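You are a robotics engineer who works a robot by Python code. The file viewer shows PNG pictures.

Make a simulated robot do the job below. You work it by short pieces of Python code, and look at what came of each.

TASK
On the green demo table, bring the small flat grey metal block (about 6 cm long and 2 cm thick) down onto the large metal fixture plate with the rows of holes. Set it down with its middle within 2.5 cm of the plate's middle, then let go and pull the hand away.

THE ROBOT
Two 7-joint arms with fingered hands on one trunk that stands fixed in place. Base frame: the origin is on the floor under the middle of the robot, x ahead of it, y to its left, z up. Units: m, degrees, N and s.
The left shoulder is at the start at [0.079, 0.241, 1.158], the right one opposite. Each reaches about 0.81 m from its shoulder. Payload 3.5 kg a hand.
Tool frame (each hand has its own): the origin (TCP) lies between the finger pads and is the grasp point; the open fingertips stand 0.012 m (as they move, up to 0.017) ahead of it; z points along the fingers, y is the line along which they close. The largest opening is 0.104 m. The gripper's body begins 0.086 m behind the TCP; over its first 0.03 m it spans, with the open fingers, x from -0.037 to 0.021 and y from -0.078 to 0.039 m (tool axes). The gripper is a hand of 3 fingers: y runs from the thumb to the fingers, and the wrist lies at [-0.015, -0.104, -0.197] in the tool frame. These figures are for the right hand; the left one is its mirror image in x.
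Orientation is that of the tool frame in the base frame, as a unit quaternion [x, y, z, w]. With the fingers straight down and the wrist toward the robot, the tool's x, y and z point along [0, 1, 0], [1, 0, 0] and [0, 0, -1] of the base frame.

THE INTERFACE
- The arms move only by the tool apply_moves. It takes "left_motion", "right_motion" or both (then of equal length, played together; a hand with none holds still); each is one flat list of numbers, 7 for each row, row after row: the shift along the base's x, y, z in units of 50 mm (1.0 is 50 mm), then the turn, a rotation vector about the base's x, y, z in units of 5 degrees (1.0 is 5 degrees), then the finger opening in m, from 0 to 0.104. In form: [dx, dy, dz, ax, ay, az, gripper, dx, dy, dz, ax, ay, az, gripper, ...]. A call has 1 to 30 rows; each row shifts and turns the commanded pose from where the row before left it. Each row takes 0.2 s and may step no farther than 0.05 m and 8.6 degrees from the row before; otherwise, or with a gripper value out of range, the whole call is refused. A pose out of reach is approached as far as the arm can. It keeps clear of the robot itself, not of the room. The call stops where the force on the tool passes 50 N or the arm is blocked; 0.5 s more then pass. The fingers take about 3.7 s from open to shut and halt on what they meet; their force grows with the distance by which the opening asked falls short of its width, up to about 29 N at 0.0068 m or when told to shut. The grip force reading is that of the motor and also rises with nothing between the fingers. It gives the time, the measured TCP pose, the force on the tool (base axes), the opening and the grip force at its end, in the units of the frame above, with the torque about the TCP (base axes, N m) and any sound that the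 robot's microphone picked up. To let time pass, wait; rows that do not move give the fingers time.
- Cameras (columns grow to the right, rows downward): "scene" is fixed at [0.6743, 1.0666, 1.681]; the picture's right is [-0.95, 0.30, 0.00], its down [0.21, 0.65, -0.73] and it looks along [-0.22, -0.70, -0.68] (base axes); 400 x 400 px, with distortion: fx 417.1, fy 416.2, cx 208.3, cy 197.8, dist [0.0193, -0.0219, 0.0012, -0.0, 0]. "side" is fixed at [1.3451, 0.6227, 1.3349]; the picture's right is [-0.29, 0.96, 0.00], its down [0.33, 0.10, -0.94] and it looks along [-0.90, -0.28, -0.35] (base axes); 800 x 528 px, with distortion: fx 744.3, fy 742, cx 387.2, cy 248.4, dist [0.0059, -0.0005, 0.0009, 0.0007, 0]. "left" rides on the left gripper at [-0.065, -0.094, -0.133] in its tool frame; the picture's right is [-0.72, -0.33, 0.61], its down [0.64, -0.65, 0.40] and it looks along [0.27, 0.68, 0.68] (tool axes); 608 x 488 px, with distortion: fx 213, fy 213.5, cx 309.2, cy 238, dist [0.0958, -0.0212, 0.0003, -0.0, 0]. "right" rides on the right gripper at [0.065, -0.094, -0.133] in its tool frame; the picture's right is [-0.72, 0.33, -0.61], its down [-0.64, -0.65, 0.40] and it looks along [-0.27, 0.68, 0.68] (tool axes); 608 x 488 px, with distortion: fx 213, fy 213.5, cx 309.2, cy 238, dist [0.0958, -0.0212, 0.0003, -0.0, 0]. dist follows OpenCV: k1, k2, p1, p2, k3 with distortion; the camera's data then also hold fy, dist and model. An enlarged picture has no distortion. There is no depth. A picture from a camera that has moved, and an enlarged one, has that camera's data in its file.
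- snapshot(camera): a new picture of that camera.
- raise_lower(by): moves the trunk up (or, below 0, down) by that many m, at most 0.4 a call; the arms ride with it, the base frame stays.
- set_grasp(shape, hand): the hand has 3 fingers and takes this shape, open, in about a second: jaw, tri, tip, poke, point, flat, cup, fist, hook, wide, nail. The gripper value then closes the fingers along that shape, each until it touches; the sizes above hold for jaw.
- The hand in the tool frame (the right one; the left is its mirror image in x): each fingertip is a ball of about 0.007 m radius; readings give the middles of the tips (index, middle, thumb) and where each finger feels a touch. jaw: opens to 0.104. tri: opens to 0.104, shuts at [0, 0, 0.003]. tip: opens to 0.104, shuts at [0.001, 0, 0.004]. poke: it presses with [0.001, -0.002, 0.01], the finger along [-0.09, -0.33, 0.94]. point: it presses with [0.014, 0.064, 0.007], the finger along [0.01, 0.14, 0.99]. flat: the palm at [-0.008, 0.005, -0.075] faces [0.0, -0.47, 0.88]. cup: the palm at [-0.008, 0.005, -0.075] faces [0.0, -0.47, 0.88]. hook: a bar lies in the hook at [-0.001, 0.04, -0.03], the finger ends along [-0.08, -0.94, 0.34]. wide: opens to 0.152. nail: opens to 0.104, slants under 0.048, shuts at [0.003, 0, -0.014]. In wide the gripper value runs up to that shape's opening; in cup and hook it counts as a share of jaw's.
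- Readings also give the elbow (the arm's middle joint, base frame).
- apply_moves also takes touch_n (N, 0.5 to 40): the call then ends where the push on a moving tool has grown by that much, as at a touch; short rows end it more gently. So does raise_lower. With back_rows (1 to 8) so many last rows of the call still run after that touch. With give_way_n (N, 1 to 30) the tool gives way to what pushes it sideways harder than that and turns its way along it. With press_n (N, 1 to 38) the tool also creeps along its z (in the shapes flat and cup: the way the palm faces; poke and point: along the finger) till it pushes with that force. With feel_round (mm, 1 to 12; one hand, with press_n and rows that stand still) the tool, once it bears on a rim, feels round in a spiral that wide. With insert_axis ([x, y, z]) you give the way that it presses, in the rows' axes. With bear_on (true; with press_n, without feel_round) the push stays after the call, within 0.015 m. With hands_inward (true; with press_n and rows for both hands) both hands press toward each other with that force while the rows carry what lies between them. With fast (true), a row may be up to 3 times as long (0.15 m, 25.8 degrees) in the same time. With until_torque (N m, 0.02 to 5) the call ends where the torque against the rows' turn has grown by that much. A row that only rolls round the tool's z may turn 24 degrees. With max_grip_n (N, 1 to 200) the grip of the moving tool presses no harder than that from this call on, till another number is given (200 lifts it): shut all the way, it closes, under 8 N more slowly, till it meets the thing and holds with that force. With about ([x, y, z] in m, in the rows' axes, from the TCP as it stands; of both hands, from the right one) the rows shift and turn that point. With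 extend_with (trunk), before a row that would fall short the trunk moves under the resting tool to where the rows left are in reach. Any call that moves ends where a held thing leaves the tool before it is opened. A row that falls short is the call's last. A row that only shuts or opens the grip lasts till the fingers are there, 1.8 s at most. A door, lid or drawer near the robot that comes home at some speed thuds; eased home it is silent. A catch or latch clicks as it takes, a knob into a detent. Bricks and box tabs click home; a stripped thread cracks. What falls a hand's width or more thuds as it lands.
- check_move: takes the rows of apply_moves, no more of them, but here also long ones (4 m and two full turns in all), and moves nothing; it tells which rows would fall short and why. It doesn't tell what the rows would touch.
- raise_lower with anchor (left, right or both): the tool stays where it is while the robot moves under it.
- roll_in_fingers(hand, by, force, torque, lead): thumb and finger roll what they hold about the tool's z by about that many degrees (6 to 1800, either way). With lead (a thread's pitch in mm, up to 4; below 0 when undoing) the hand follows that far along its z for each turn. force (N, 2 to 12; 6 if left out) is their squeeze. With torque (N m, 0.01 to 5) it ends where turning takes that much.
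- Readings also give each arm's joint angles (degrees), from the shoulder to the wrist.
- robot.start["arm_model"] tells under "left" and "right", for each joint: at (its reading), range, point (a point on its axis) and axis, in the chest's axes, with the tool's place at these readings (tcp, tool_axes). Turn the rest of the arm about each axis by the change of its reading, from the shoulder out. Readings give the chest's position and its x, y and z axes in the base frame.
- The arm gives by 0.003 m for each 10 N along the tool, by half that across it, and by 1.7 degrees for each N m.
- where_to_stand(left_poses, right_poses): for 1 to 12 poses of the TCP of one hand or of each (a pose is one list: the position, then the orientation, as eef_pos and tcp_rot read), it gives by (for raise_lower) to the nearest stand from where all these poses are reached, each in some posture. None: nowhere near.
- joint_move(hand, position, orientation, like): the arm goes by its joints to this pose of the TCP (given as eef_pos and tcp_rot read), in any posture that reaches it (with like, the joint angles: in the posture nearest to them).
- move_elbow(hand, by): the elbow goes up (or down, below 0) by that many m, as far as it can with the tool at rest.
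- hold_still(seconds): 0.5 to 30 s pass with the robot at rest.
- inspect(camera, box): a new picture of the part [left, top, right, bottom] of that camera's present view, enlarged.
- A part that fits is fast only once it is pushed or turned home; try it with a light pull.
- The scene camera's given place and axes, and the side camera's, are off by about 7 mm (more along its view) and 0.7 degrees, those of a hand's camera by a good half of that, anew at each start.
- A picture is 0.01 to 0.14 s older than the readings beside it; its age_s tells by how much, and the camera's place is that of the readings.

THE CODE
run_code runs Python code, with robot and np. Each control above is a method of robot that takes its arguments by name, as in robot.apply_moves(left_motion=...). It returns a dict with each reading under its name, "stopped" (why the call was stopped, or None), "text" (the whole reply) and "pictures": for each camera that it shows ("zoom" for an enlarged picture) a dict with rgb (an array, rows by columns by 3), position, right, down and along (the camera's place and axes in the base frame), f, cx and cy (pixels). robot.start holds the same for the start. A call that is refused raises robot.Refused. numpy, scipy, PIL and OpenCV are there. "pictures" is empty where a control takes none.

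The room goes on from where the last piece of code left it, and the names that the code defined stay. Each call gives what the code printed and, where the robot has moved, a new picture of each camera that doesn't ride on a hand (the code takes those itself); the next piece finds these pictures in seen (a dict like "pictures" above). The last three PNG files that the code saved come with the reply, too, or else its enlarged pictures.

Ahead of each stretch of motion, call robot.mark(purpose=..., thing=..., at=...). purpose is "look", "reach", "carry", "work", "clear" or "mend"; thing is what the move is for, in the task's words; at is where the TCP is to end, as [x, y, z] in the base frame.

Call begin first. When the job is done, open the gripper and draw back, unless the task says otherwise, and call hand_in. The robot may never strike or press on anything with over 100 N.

Request:
begin()

```text
The code runs in /workdir/runs/start0.
clock: 0.0
left_eef_pos: [0.3187, 0.4219, 1.2226]
left_tcp_rot: [0.707, 0.707, 0.0, -0.001]
left_ft_force: [0.1, 1.2, -0.4]
left_wrist_torque: [-0.01, 0.01, -0.01]
left_width: 0.1038
left_grasp_force: 0.0
left_shape: jaw
left_fingertips: [[-0.0063, 0.0573, 0.0023], [0.0113, 0.0597, 0.0041], [0.0007, -0.0587, 0.0024]]
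left_joint angles: [18.5, 91.4, 53.3, 116.7, 103.1, -111.8, 30.2]
left_elbow: [0.0912, 0.5409, 1.1931]
right_eef_pos: [0.4085, 0.0316, 1.2381]
right_tcp_rot: [0.707, 0.707, 0.0, -0.001]
right_ft_force: [0.2, 0.9, 1.5]
right_wrist_torque: [0.01, 0.01, 0.04]
right_width: 0.1035
right_grasp_force: 0.1
right_shape: jaw
right_fingertips: [[0.0062, 0.0574, 0.0023], [-0.0112, 0.0591, 0.0047], [0.0004, -0.0586, 0.0029]]
right_joint angles: [131.6, 5.1, -67.9, 93.5, -93.9, 111.8, -93.4]
right_elbow: [0.3318, -0.2422, 1.3257]
trunk travel left (down, up): [-0.256, 0.499]
chest position: [0.0608, -0.0008, 1.1612]
chest axes: [[0.9862, 0.0004, -0.1657], [-0.0004, 1.0, 0.0], [0.1657, 0.0001, 0.9862]]
at 0 s; pictures: scene, side
```

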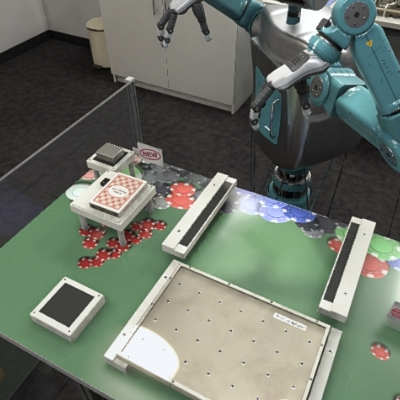

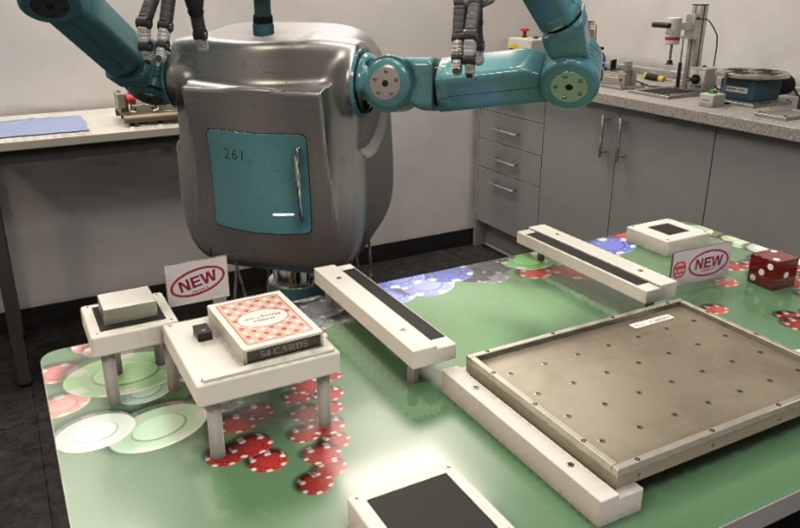

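```python
from PIL import Image
print(robot.start.keys())
for k,p in robot.start['pictures'].items():
    print(k,{a:(b if a!='rgb' else b.shape) for a,b in p.items()})
z1=robot.inspect(camera='side',box=[60,250,220,410])
z2=robot.inspect(camera='scene',box=[75,125,155,205])
for z in (z1,z2):
    print({a:(b if a!='rgb' else b.shape) for a,b in z['pictures']['zoom'].items()})
print(z1['text'])
```

```text
dict_keys(['stopped', 'text', 'clock', 'left_eef_pos', 'left_tcp_rot', 'left_ft_force', 'left_wrist_torque', 'left_width', 'left_grasp_force', 'left_shape', 'left_fingertips', 'left_joint angles', 'left_elbow', 'right_eef_pos', 'right_tcp_rot', 'right_ft_force', 'right_wrist_torque', 'right_width', 'right_grasp_force', 'right_shape', 'right_fingertips', 'right_joint angles', 'right_elbow', 'trunk travel left (down, up)', 'chest position', 'chest axes', 'pictures', 'arm_model'])
scene {'position': array([0.6743, 1.0666, 1.681 ]), 'right': array([-0.9527,  0.304 ,  0.    ]), 'down': array([ 0.2066,  0.6472, -0.7338]), 'along': array([-0.2231, -0.699 , -0.6794]), 'f': 417.1, 'cx': 208.3, 'cy': 197.8, 'fy': 416.2, 'dist': array([ 0.0193, -0.0219,  0.0012, -0.    ,  0.    ]), 'model': 'radial', 'age_s': 0.083, 'rgb': (400, 400, 3)}
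right {'position': array([0.3141, 0.095 , 1.372 ]), 'right': array([ 0.3276, -0.7198,  0.6121]), 'down': array([-0.6525, -0.6409, -0.4044]), 'along': array([ 0.6833, -0.2668, -0.6795]), 'f': 213.0, 'cx': 309.2, 'cy': 238.0, 'fy': 213.5, 'dist': array([ 0.0958, -0.0212,  0.0003, -0.    ,  0.    ]), 'model': 'radial', 'age_s': 0.044, 'rgb': (488, 608, 3)}
left {'position': array([0.2236, 0.3576, 1.3546]), 'right': array([-0.327 , -0.7187, -0.6137]), 'down': array([-0.6527,  0.6414, -0.4033]), 'along': array([ 0.6833,  0.2686, -0.6789]), 'f': 213.0, 'cx': 309.2, 'cy': 238.0, 'fy': 213.5, 'dist': array([ 0.0958, -0.0212,  0.0003, -0.    ,  0.    ]), 'model': 'radial', 'age_s': 0.046, 'rgb': (488, 608, 3)}
side {'position': array([1.3451, 0.6227, 1.3349]), 'right': array([-0.2942,  0.9557,  0.    ]), 'down': array([ 0.3318,  0.1021, -0.9378]), 'along': array([-0.8963, -0.2759, -0.3472]), 'f': 744.3, 'cx': 387.2, 'cy': 248.4, 'fy': 742.0, 'dist': array([ 0.0059, -0.0005,  0.0009,  0.0007,  0.    ]), 'model': 'radial', 'age_s': 0.087, 'rgb': (528, 800, 3)}
{'position': array([1.3451, 0.6227, 1.3349]), 'right': array([-0.2942,  0.9557,  0.    ]), 'down': array([ 0.3318,  0.1021, -0.9378]), 'along': array([-0.8963, -0.2759, -0.3472]), 'f': 2434.4, 'cx': 1208.1, 'cy': -4.9, 'age_s': 0.087, 'rgb': (525, 800, 3)}
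{'position': array([0.6743, 1.0666, 1.681 ]), 'right': array([-0.9527,  0.304 ,  0.    ]), 'down': array([ 0.2066,  0.6472, -0.7338]), 'along': array([-0.2231, -0.699 , -0.6794]), 'f': 2081.1, 'cx': 664.9, 'cy': 363.9, 'age_s': 0.083, 'rgb': (400, 400, 3)}
3.27 times; it has an f, cx and cy of its own
at 0 s; pictures: 002_zoom.png, 003_zoom.png
```

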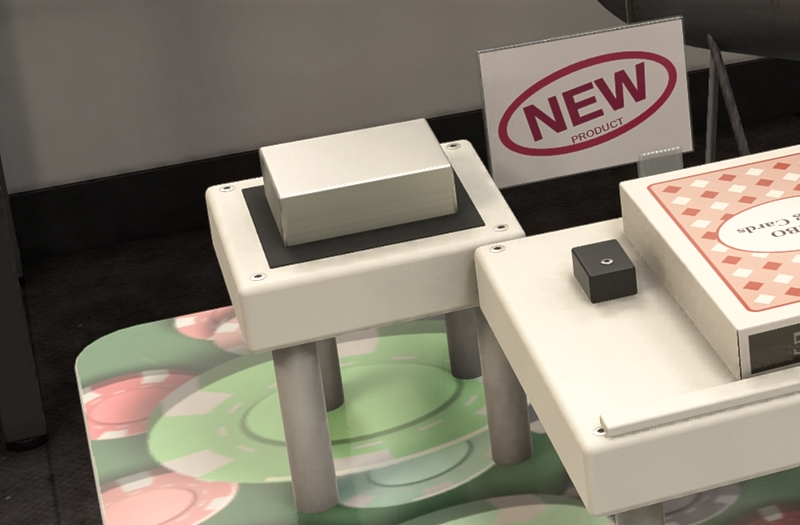

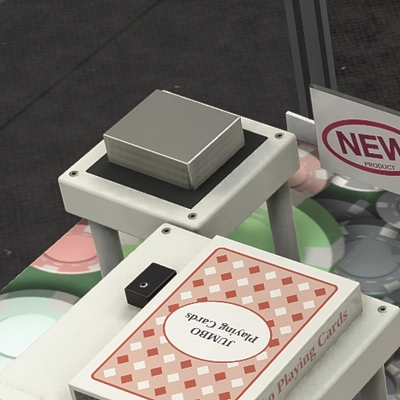

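```python
import cv2
P=robot.start['pictures']
def save(p,name,s=1):
    im=Image.fromarray(p['rgb']); 
    if s!=1: im=im.resize((int(im.width*s),int(im.height*s)),Image.LANCZOS)
    im.save(name)
save(P['right'],'r.png',2); save(P['left'],'l.png',2); save(P['scene'],'sc.png',3)
```

```text
at 0 s; pictures: r.png, l.png, sc.png
```

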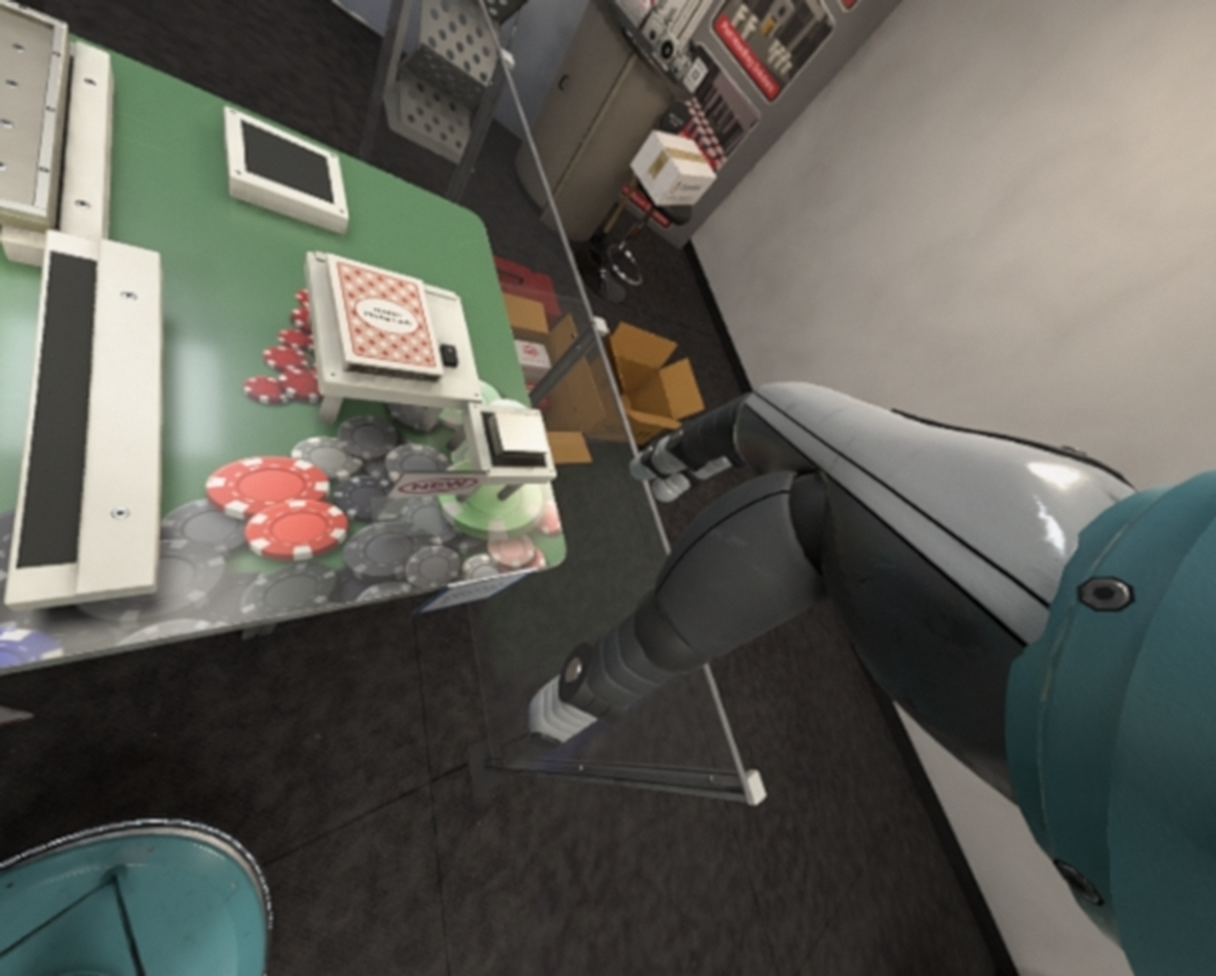

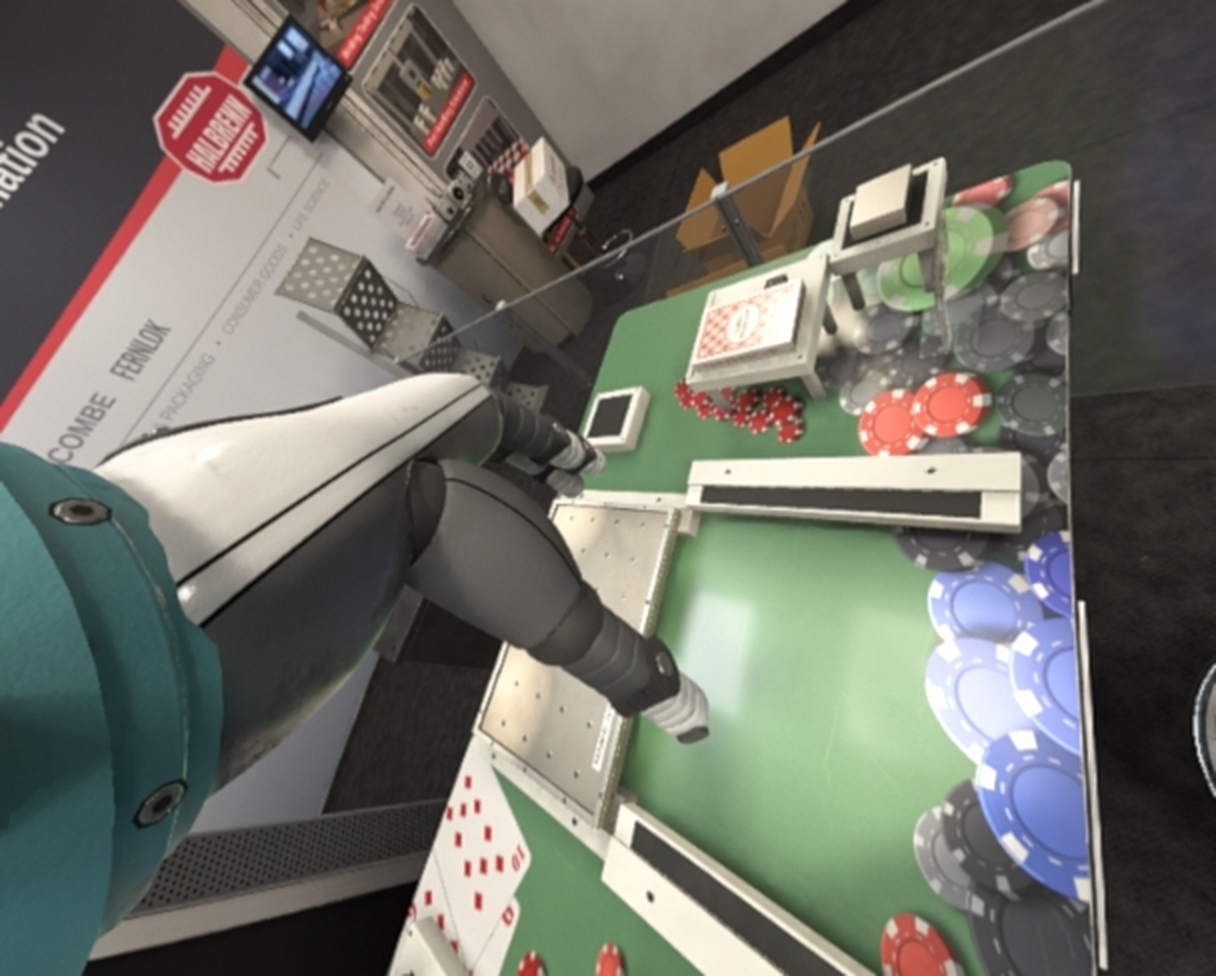

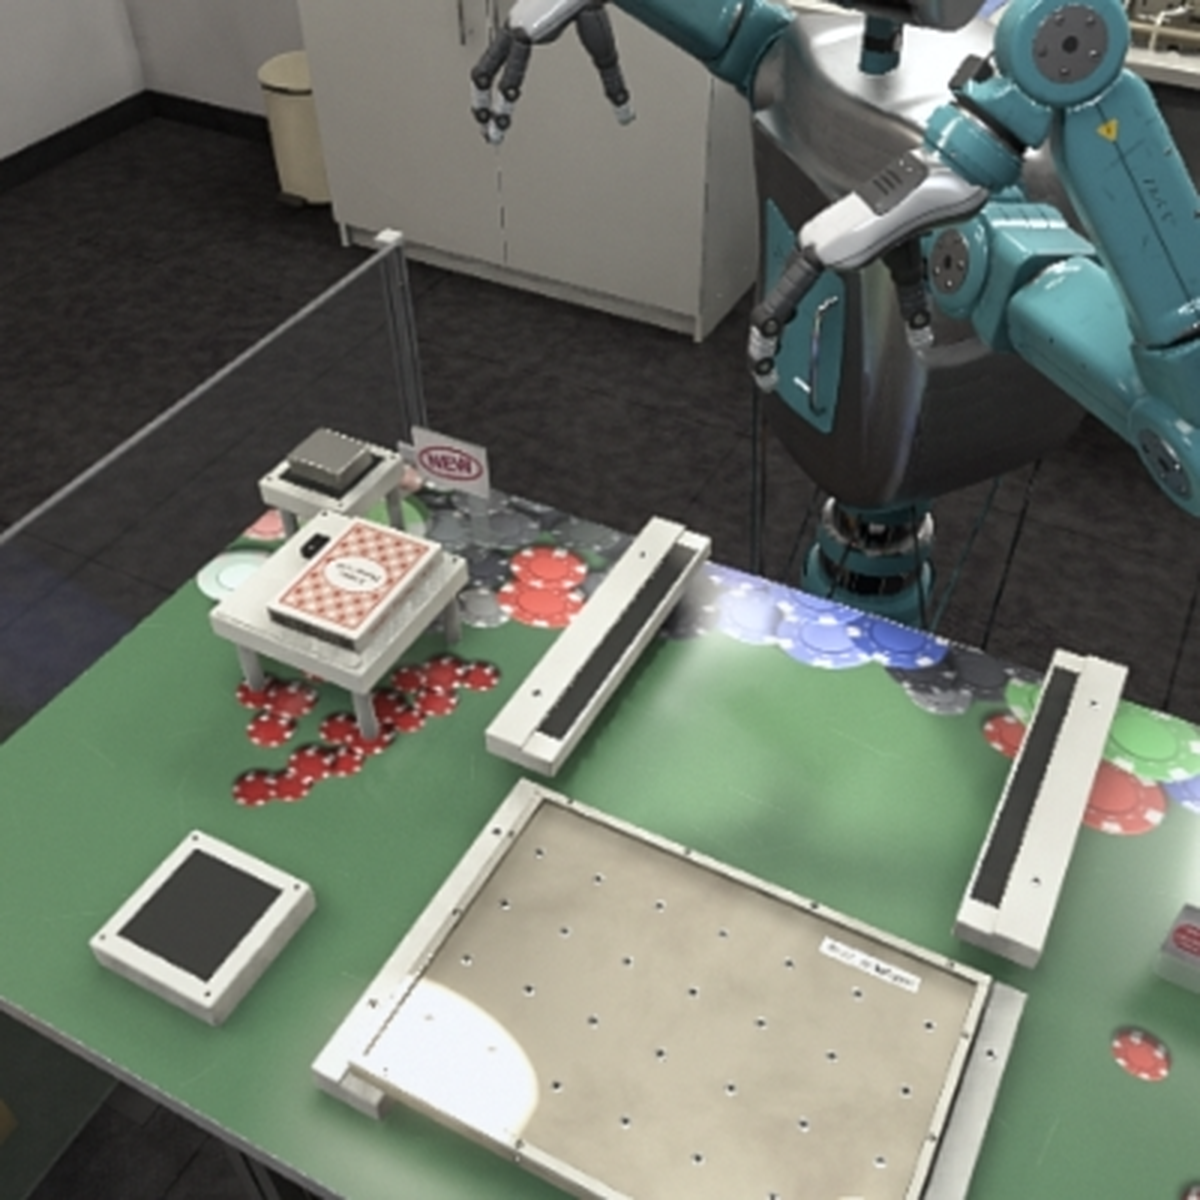

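```python
Z={}
Z['side_b']=z1['pictures']['zoom']; Z['scene_b']=z2['pictures']['zoom']
Z['right_b']=robot.inspect(camera='right',box=[215,180,305,260])['pictures']['zoom']
Z['left_b']=robot.inspect(camera='left',box=[400,65,490,145])['pictures']['zoom']
Z['side_p']=robot.inspect(camera='side',box=[430,275,800,528])['pictures']['zoom']
for k in Z: print(k,{a:(b if a!='rgb' else b.shape) for a,b in Z[k].items()})
```

```text
side_b {'position': array([1.3451, 0.6227, 1.3349]), 'right': array([-0.2942,  0.9557,  0.    ]), 'down': array([ 0.3318,  0.1021, -0.9378]), 'along': array([-0.8963, -0.2759, -0.3472]), 'f': 2434.4, 'cx': 1208.1, 'cy': -4.9, 'age_s': 0.087, 'rgb': (525, 800, 3)}
scene_b {'position': array([0.6743, 1.0666, 1.681 ]), 'right': array([-0.9527,  0.304 ,  0.    ]), 'down': array([ 0.2066,  0.6472, -0.7338]), 'along': array([-0.2231, -0.699 , -0.6794]), 'f': 2081.1, 'cx': 664.9, 'cy': 363.9, 'age_s': 0.083, 'rgb': (400, 400, 3)}
right_b {'position': array([0.3141, 0.095 , 1.372 ]), 'right': array([ 0.3276, -0.7198,  0.6121]), 'down': array([-0.6525, -0.6409, -0.4044]), 'along': array([ 0.6833, -0.2668, -0.6795]), 'f': 1304.4, 'cx': 600.1, 'cy': 351.9, 'age_s': 0.044, 'rgb': (486, 608, 3)}
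left_b {'position': array([0.2236, 0.3576, 1.3546]), 'right': array([-0.327 , -0.7187, -0.6137]), 'down': array([-0.6527,  0.6414, -0.4033]), 'along': array([ 0.6833,  0.2686, -0.6789]), 'f': 1368.8, 'cx': -517.8, 'cy': 1047.2, 'age_s': 0.046, 'rgb': (486, 608, 3)}
side_p {'position': array([1.3451, 0.6227, 1.3349]), 'right': array([-0.2942,  0.9557,  0.    ]), 'down': array([ 0.3318,  0.1021, -0.9378]), 'along': array([-0.8963, -0.2759, -0.3472]), 'f': 1540.5, 'cx': -70.2, 'cy': -54.7, 'age_s': 0.087, 'rgb': (525, 800, 3)}
at 0 s; pictures: 004_zoom.png, 005_zoom.png, 006_zoom.png
```

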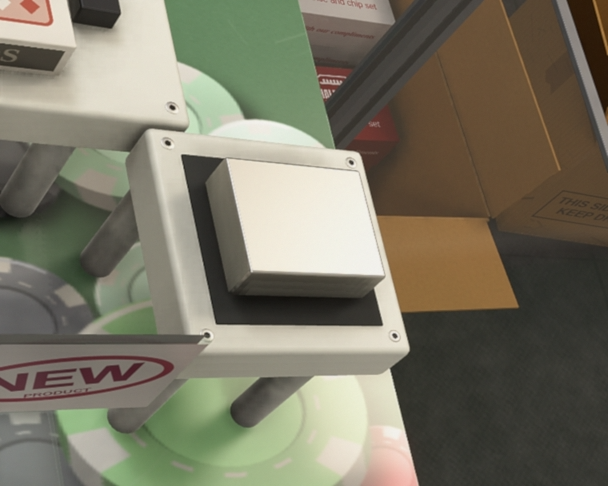

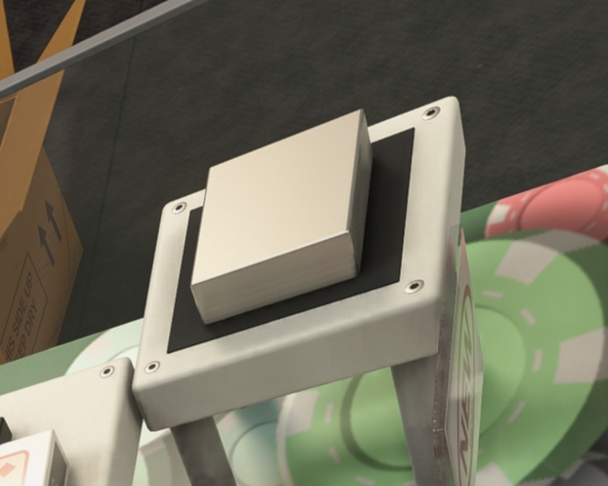

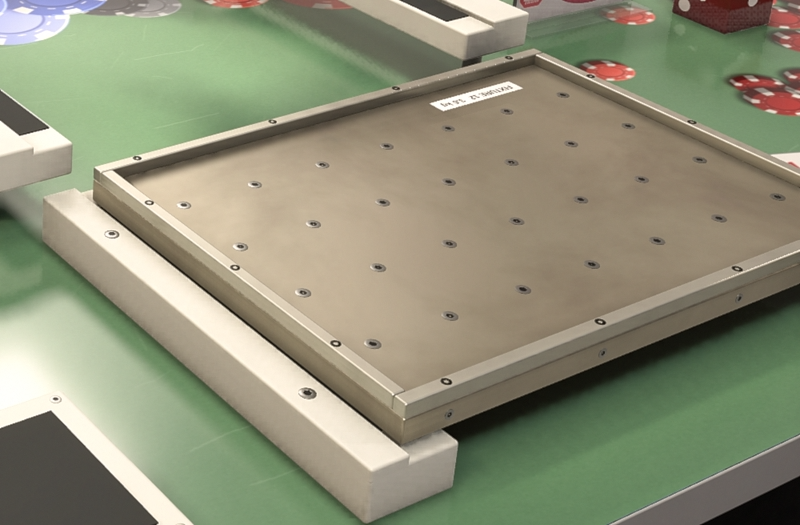

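```python
def ray(p,uv):
    fx=p['f']; fy=p.get('fy',fx)
    if 'dist' in p:
        K=np.array([[fx,0,p['cx']],[0,fy,p['cy']],[0,0,1.]])
        x,y=cv2.undistortPointsIter(np.array([[uv]],float),K,np.array(p['dist'],float),None,None,(3,100,1e-9))[0,0]
    else:
        x=(uv[0]-p['cx'])/fx; y=(uv[1]-p['cy'])/fy
    d=np.array(p['along'])+x*np.array(p['right'])+y*np.array(p['down'])
    return np.array(p['position']),d/np.linalg.norm(d)
def proj(p,X):
    d=np.array(X)-p['position']; z=d@p['along']; x=d@p['right']/z; y=d@p['down']/z
    if 'dist' in p:
        k1,k2,p1,p2,k3=p['dist']; r=x*x+y*y; s=1+k1*r+k2*r*r+k3*r**3
        x,y=x*s+2*p1*x*y+p2*(r+2*x*x), y*s+p1*(r+2*y*y)+2*p2*x*y
    return np.array([p['cx']+p['f']*x,p['cy']+p.get('fy',p['f'])*y])
def tri(obs):
    A=np.zeros((3,3));b=np.zeros(3);R=[ray(p,uv) for p,uv in obs]
    for o,d in R:
        M=np.eye(3)-np.outer(d,d);A+=M;b+=M@o
    X=np.linalg.solve(A,b)
    return X,[round(float(np.linalg.norm(np.cross(X-o,d)))*1000,1) for o,d in R]
def onz(p,uv,z):
    o,d=ray(p,uv); return o+d*(z-o[2])/d[2]
np.set_printoptions(precision=4,suppress=True)
B={'--':dict(side_b=(260,147),scene_b=(241,116),right_b=(384,276),left_b=(361,110)),
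'-+':dict(side_b=(425,119),scene_b=(187,163),right_b=(250,271),left_b=(348,231)),
'++':dict(side_b=(452,166),scene_b=(103,135),right_b=(225,158),left_b=(192,284)),
'+-':dict(side_b=(279,197),scene_b=(159,90),right_b=(358,170),left_b=(210,167)),
's--':dict(side_b=(226,188),scene_b=(279,135),right_b=(394,336),left_b=(431,112)),
's-+':dict(side_b=(454,146),scene_b=(192,215),right_b=(207,335),left_b=(414,286)),
's++':dict(side_b=(501,227),scene_b=(73,173),right_b=(168,143),left_b=(152,367)),
's+-':dict(side_b=(258,276),right_b=(351,162),left_b=(179,207)),
}
for k,o in B.items():
    print(k,*tri([(Z[c],uv) for c,uv in o.items()]))
    print('   fixed',*tri([(Z[c],uv) for c,uv in o.items() if c[0]=='s']) if 'scene_b' in o else '', '  hands',*tri([(Z[c],uv) for c,uv in o.items() if c[0]!='s']))
```

```text
-- [0.6437 0.0493 0.9752] [16.4, 35.7, 18.2, 17.5]
   fixed [0.6067 0.0036 0.9369] [5.6, 5.6]   hands [0.6928 0.0334 0.9454] [2.4, 2.4]
-+ [0.6338 0.0871 0.9666] [11.7, 12.2, 9.7, 3.4]
   fixed [0.6464 0.109  0.982 ] [1.6, 1.6]   hands [0.6462 0.0782 0.948 ] [2.4, 2.4]
++ [0.6681 0.1172 0.979 ] [13.7, 34.5, 12.2, 15.3]
   fixed [0.6872 0.1357 1.0033] [19.4, 19.4]   hands [0.6826 0.1146 0.9479] [2.2, 2.2]
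+- [0.678  0.0777 0.9859] [22.6, 32.0, 9.0, 20.0]
   fixed [0.6515 0.0336 0.9591] [16.8, 16.8]   hands [0.7288 0.0702 0.9466] [2.0, 2.0]
s-- [0.6346 0.031  0.9542] [22.0, 49.7, 23.3, 20.9]
   fixed [ 0.5836 -0.0323  0.899 ] [11.3, 11.3]   hands [0.6886 0.0113 0.9243] [2.7, 2.7]
s-+ [0.6231 0.0845 0.939 ] [22.3, 27.9, 13.5, 6.4]
   fixed [0.65   0.1272 0.969 ] [8.8, 8.8]   hands [0.6248 0.0742 0.9262] [2.5, 2.5]
s++ [0.6773 0.1368 0.9612] [17.1, 47.6, 17.2, 20.3]
   fixed [0.7067 0.1638 0.9973] [24.0, 24.0]   hands [0.6876 0.1363 0.9256] [2.1, 2.1]
s+- [0.7217 0.0835 0.9506] [3.7, 9.1, 7.0]
   fixed   hands [0.7516 0.0737 0.924 ] [2.1, 2.1]
at 0 s; pictures: none, as the robot has not moved
```

```python
for k,o in B.items():
    X,_=tri([(Z[c],uv) for c,uv in o.items() if c[0]!='s'])
    print(k,X,proj(Z['side_b'],X),proj(Z['scene_b'],X))
```

```text
-- [0.6928 0.0334 0.9454] [183.922  239.7333] [ 98.0409 150.1882]
-+ [0.6462 0.0782 0.948 ] [366.8109 196.5003] [188.2403 176.4827]
++ [0.6826 0.1146 0.9479] [393.1938 250.8109] [132.211  226.8892]
+- [0.7288 0.0702 0.9466] [202.9654 294.398 ] [ 40.886  197.3266]
s-- [0.6886 0.0113 0.9243] [149.5971 278.5927] [107.5297 155.8525]
s-+ [0.6248 0.0742 0.9262] [398.2131 223.9713] [229.7748 195.2473]
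s++ [0.6876 0.1363 0.9256] [444.8645 321.2655] [135.0784 283.1061]
s+- [0.7516 0.0737 0.924 ] [176.3864 385.0234] [  8.8401 239.4885]
at 0 s; pictures: none, as the robot has not moved
```

```python
B={'A':dict(side_b=(260,147),scene_b=(159,90),right_b=(384,276),left_b=(361,110)),
'B':dict(side_b=(425,119),scene_b=(241,116),right_b=(250,271),left_b=(348,231)),
'C':dict(side_b=(452,166),scene_b=(187,163),right_b=(225,158),left_b=(192,284)),
'D':dict(side_b=(279,197),scene_b=(103,135),right_b=(358,170),left_b=(210,167)),
'sA':dict(side_b=(226,188),right_b=(394,336),left_b=(431,112)),
'sB':dict(side_b=(454,146),scene_b=(279,135),right_b=(207,335),left_b=(414,286)),
'sC':dict(side_b=(501,227),scene_b=(192,215),right_b=(168,143),left_b=(152,367)),
'sD':dict(side_b=(258,276),scene_b=(73,173),right_b=(351,162),left_b=(179,207)),
}
import itertools
for k,o in B.items():
    print(k,*tri([(Z[c],uv) for c,uv in o.items()]))
    if k in('C','sC'):
      for a,b in itertools.combinations(o,2):
        print('    ',a,b,*tri([(Z[a],o[a]),(Z[b],o[b])]))
```

```text
A [0.6595 0.0448 0.9765] [6.6, 11.5, 7.5, 11.7]
B [0.6183 0.086  0.9767] [7.4, 11.8, 7.6, 11.0]
C [0.6528 0.12   0.9763] [7.2, 11.4, 7.7, 10.8]
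     side_b scene_b [0.6463 0.1122 0.9722] [8.2, 8.2]
     side_b right_b [0.6558 0.1175 0.9712] [5.6, 5.6]
     side_b left_b [0.6595 0.1276 0.972 ] [1.1, 1.1]
     scene_b right_b [0.6473 0.1128 0.9839] [1.3, 1.3]
     scene_b left_b [0.6447 0.1338 0.9908] [6.3, 6.3]
     right_b left_b [0.6826 0.1146 0.9479] [2.2, 2.2]
D [0.6944 0.0787 0.9764] [6.5, 11.0, 7.4, 11.3]
sA [0.6629 0.0245 0.9504] [3.7, 8.8, 6.8]
sB [0.5984 0.0824 0.9564] [7.4, 11.7, 7.8, 10.9]
sC [0.6565 0.1405 0.9563] [7.1, 11.4, 8.1, 11.2]
     side_b scene_b [0.6498 0.1327 0.9519] [8.1, 8.1]
     side_b right_b [0.6599 0.1379 0.9513] [5.7, 5.7]
     side_b left_b [0.6631 0.1482 0.952 ] [1.6, 1.6]
     scene_b right_b [0.6511 0.1328 0.9638] [1.8, 1.8]
     scene_b left_b [0.6478 0.1542 0.9715] [6.1, 6.1]
     right_b left_b [0.6876 0.1363 0.9256] [2.1, 2.1]
sD [0.7149 0.082  0.9562] [6.9, 11.5, 7.5, 11.6]
at 0 s; pictures: none, as the robot has not moved
```

```python
def zoom(name,cam,box):
    Z[name]=robot.inspect(camera=cam,box=box)['pictures']['zoom']; Z[name]['cam']=cam
    return Z[name]
zoom('scene_p','scene',[100,250,250,400]); save(Z['scene_p'],'a.png',2)
zoom('scene_p2','scene',[210,250,360,400]); save(Z['scene_p2'],'b.png',2)
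zoom('left_p','left',[220,220,400,360]); save(Z['left_p'],'c.png',2)
```

```text
at 0 s; pictures: a.png, b.png, c.png
```

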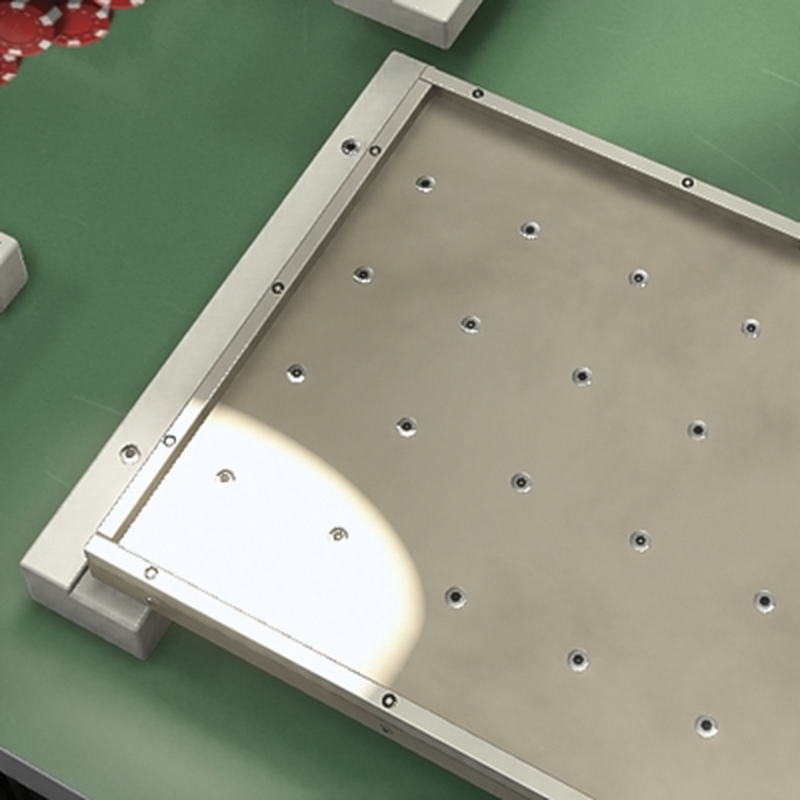

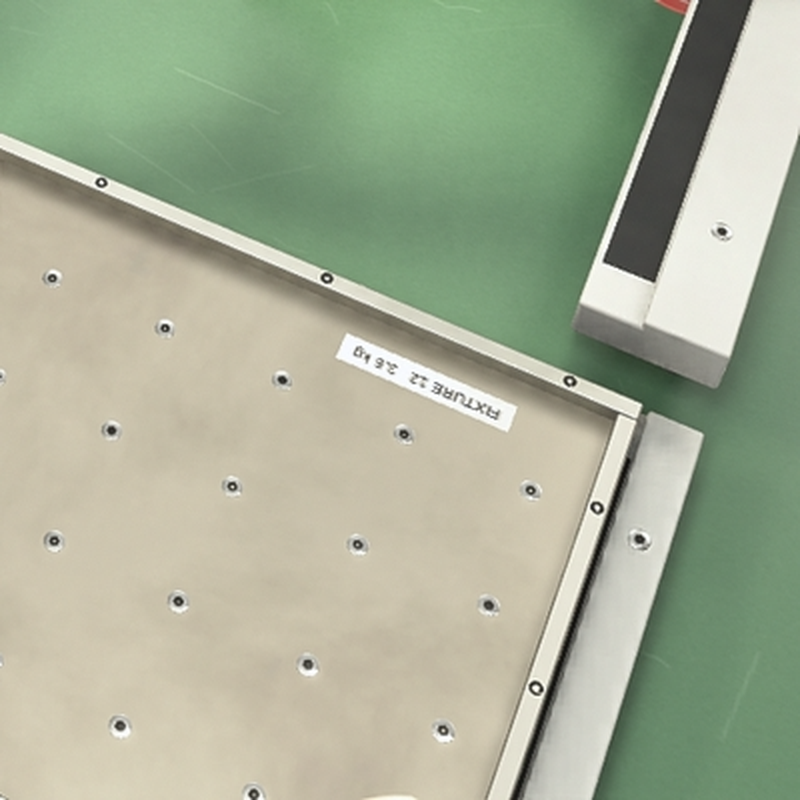

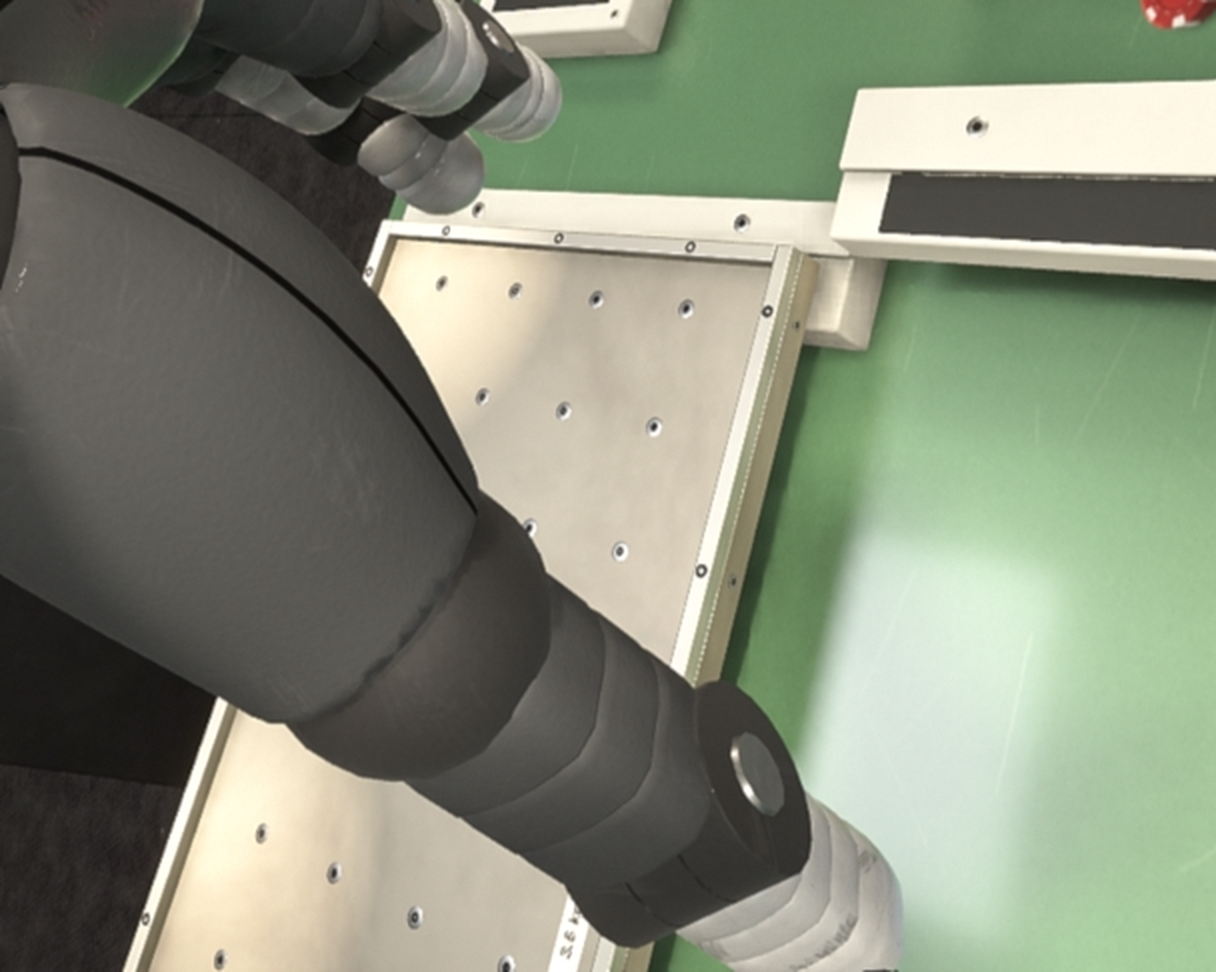

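```python
zoom('left_p2','left',[210,320,390,464]); save(Z['left_p2'],'a2.png',2)
zoom('right_p','right',[0,0,200,160]); save(Z['right_p'],'b2.png',2)
zoom('side_r','side',[300,200,720,400]); save(Z['side_r'],'c2.png',1.5)
```

```text
at 0 s; pictures: a2.png, b2.png, c2.png
```

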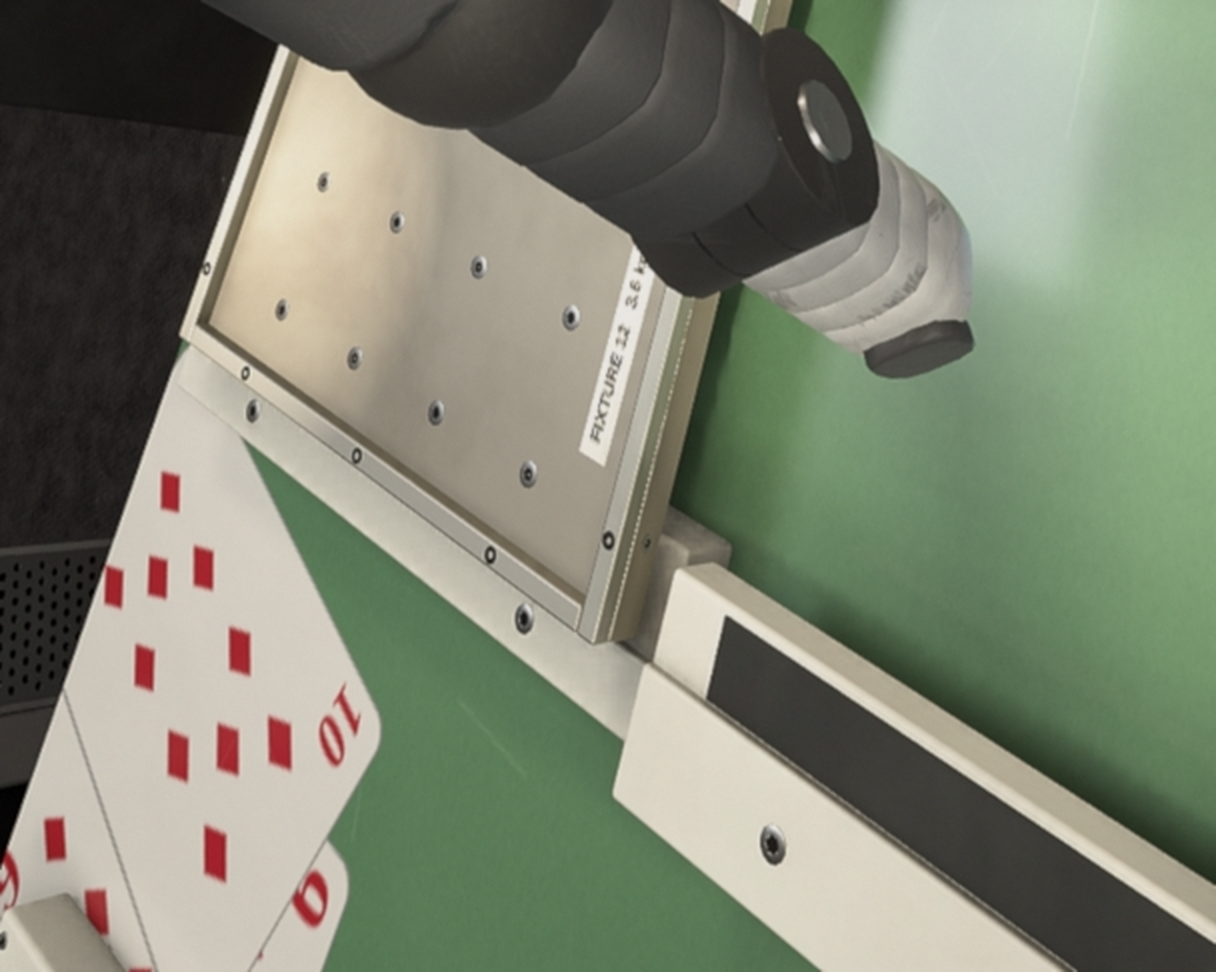

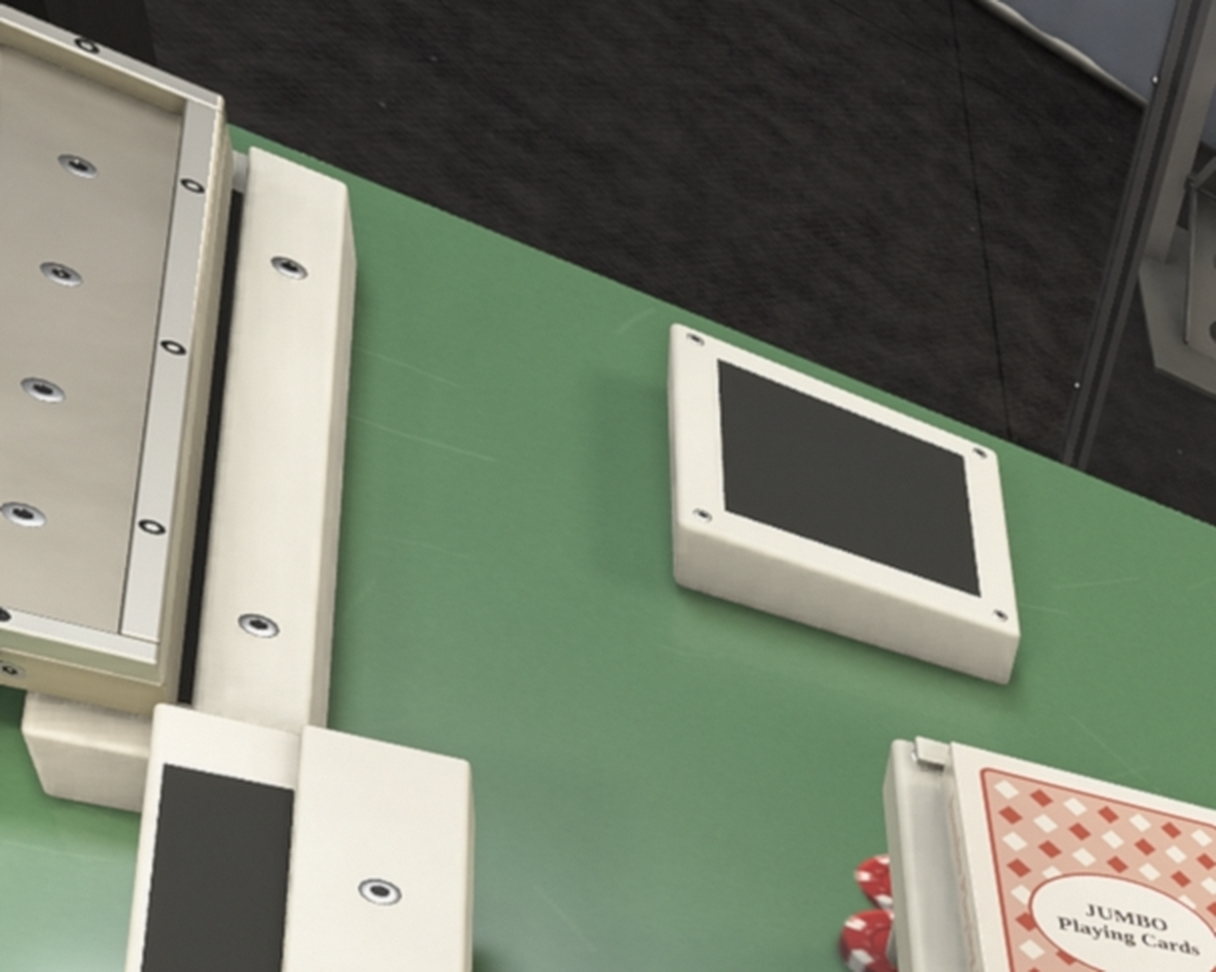

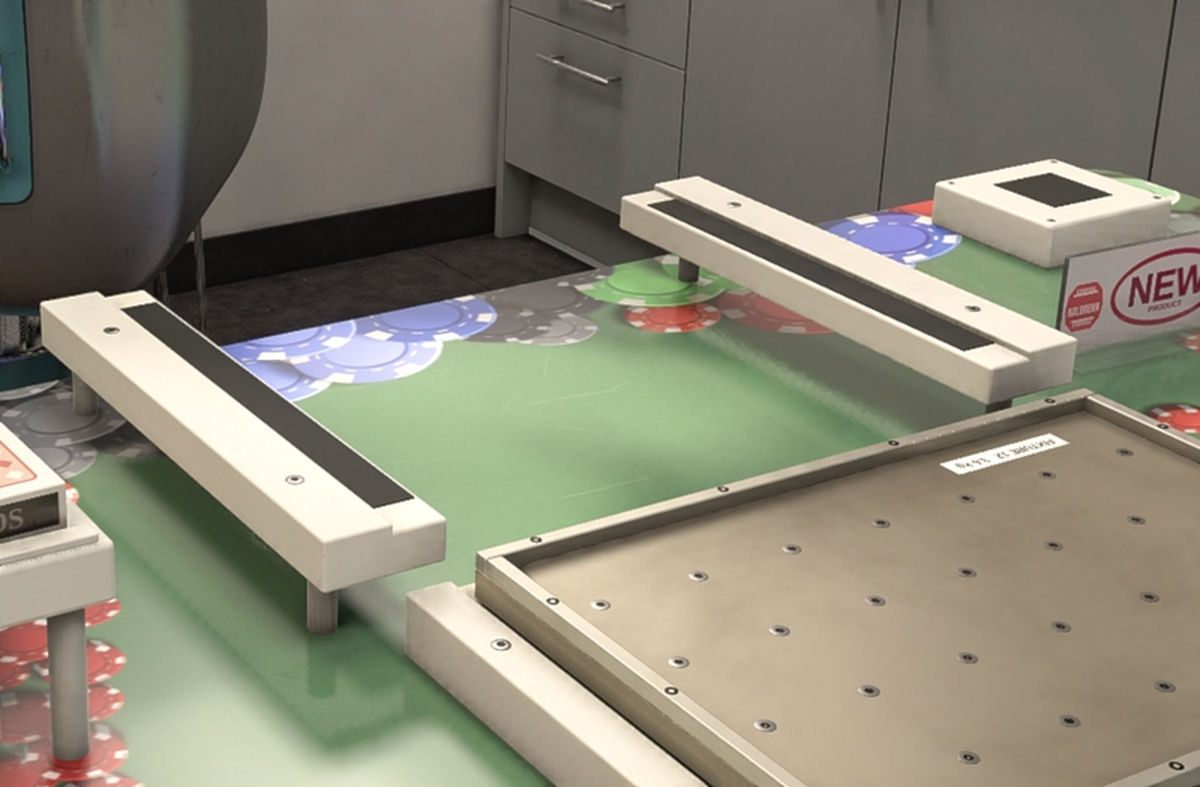

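```python
from scipy.spatial.transform import Rotation as Rot
S=robot.start
def tips(r,h):
    R=Rot.from_quat(r[h+'_tcp_rot']); return np.array(r[h+'_eef_pos'])+R.apply(np.array(r[h+'_fingertips']))
from PIL import ImageDraw
def overlay(p,pts,s=1,rad=0.007):
    im=Image.fromarray(p['rgb']); im=im.resize((int(im.width*s),int(im.height*s)),Image.LANCZOS); d=ImageDraw.Draw(im)
    for X in pts:
        u=(proj(p,X)+0.5)*s-0.5; r=rad*p['f']*s/((X-p['position'])@p['along'])
        d.ellipse([u[0]-r,u[1]-r,u[0]+r,u[1]+r],outline=(255,0,0)); print(u.round(1),end=' ')
    print(); return im
zoom('scene_tr','scene',[148,0,220,72]); zoom('scene_tl','scene',[243,75,319,151])
zoom('side_tr','side',[110,0,244,88]); zoom('side_tl','side',[400,10,534,98])
a=overlay(Z['scene_tr'],tips(S,'right'),2); b=overlay(Z['scene_tl'],tips(S,'left'),2)
im=Image.new('RGB',(1600,800)); im.paste(a,(0,0)); im.paste(b,(800,0)); im.save('t1.png')
overlay(Z['side_tr'],tips(S,'right')).save('t2.png'); overlay(Z['side_tl'],tips(S,'left')).save('t3.png')
```

```text
[174.5 541.7] [151.1 523.1] [647.5 471.7] 
[ 90.  532.6] [112.7 592.1] [655.9 451.4] 
[299.3 319.4] [228.2 329. ] [546.3 275.2] 
[325.7 344.1] [402.6 356.6] [456.5 290.3]
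at 0 s; pictures: t1.png, t2.png, t3.png
```

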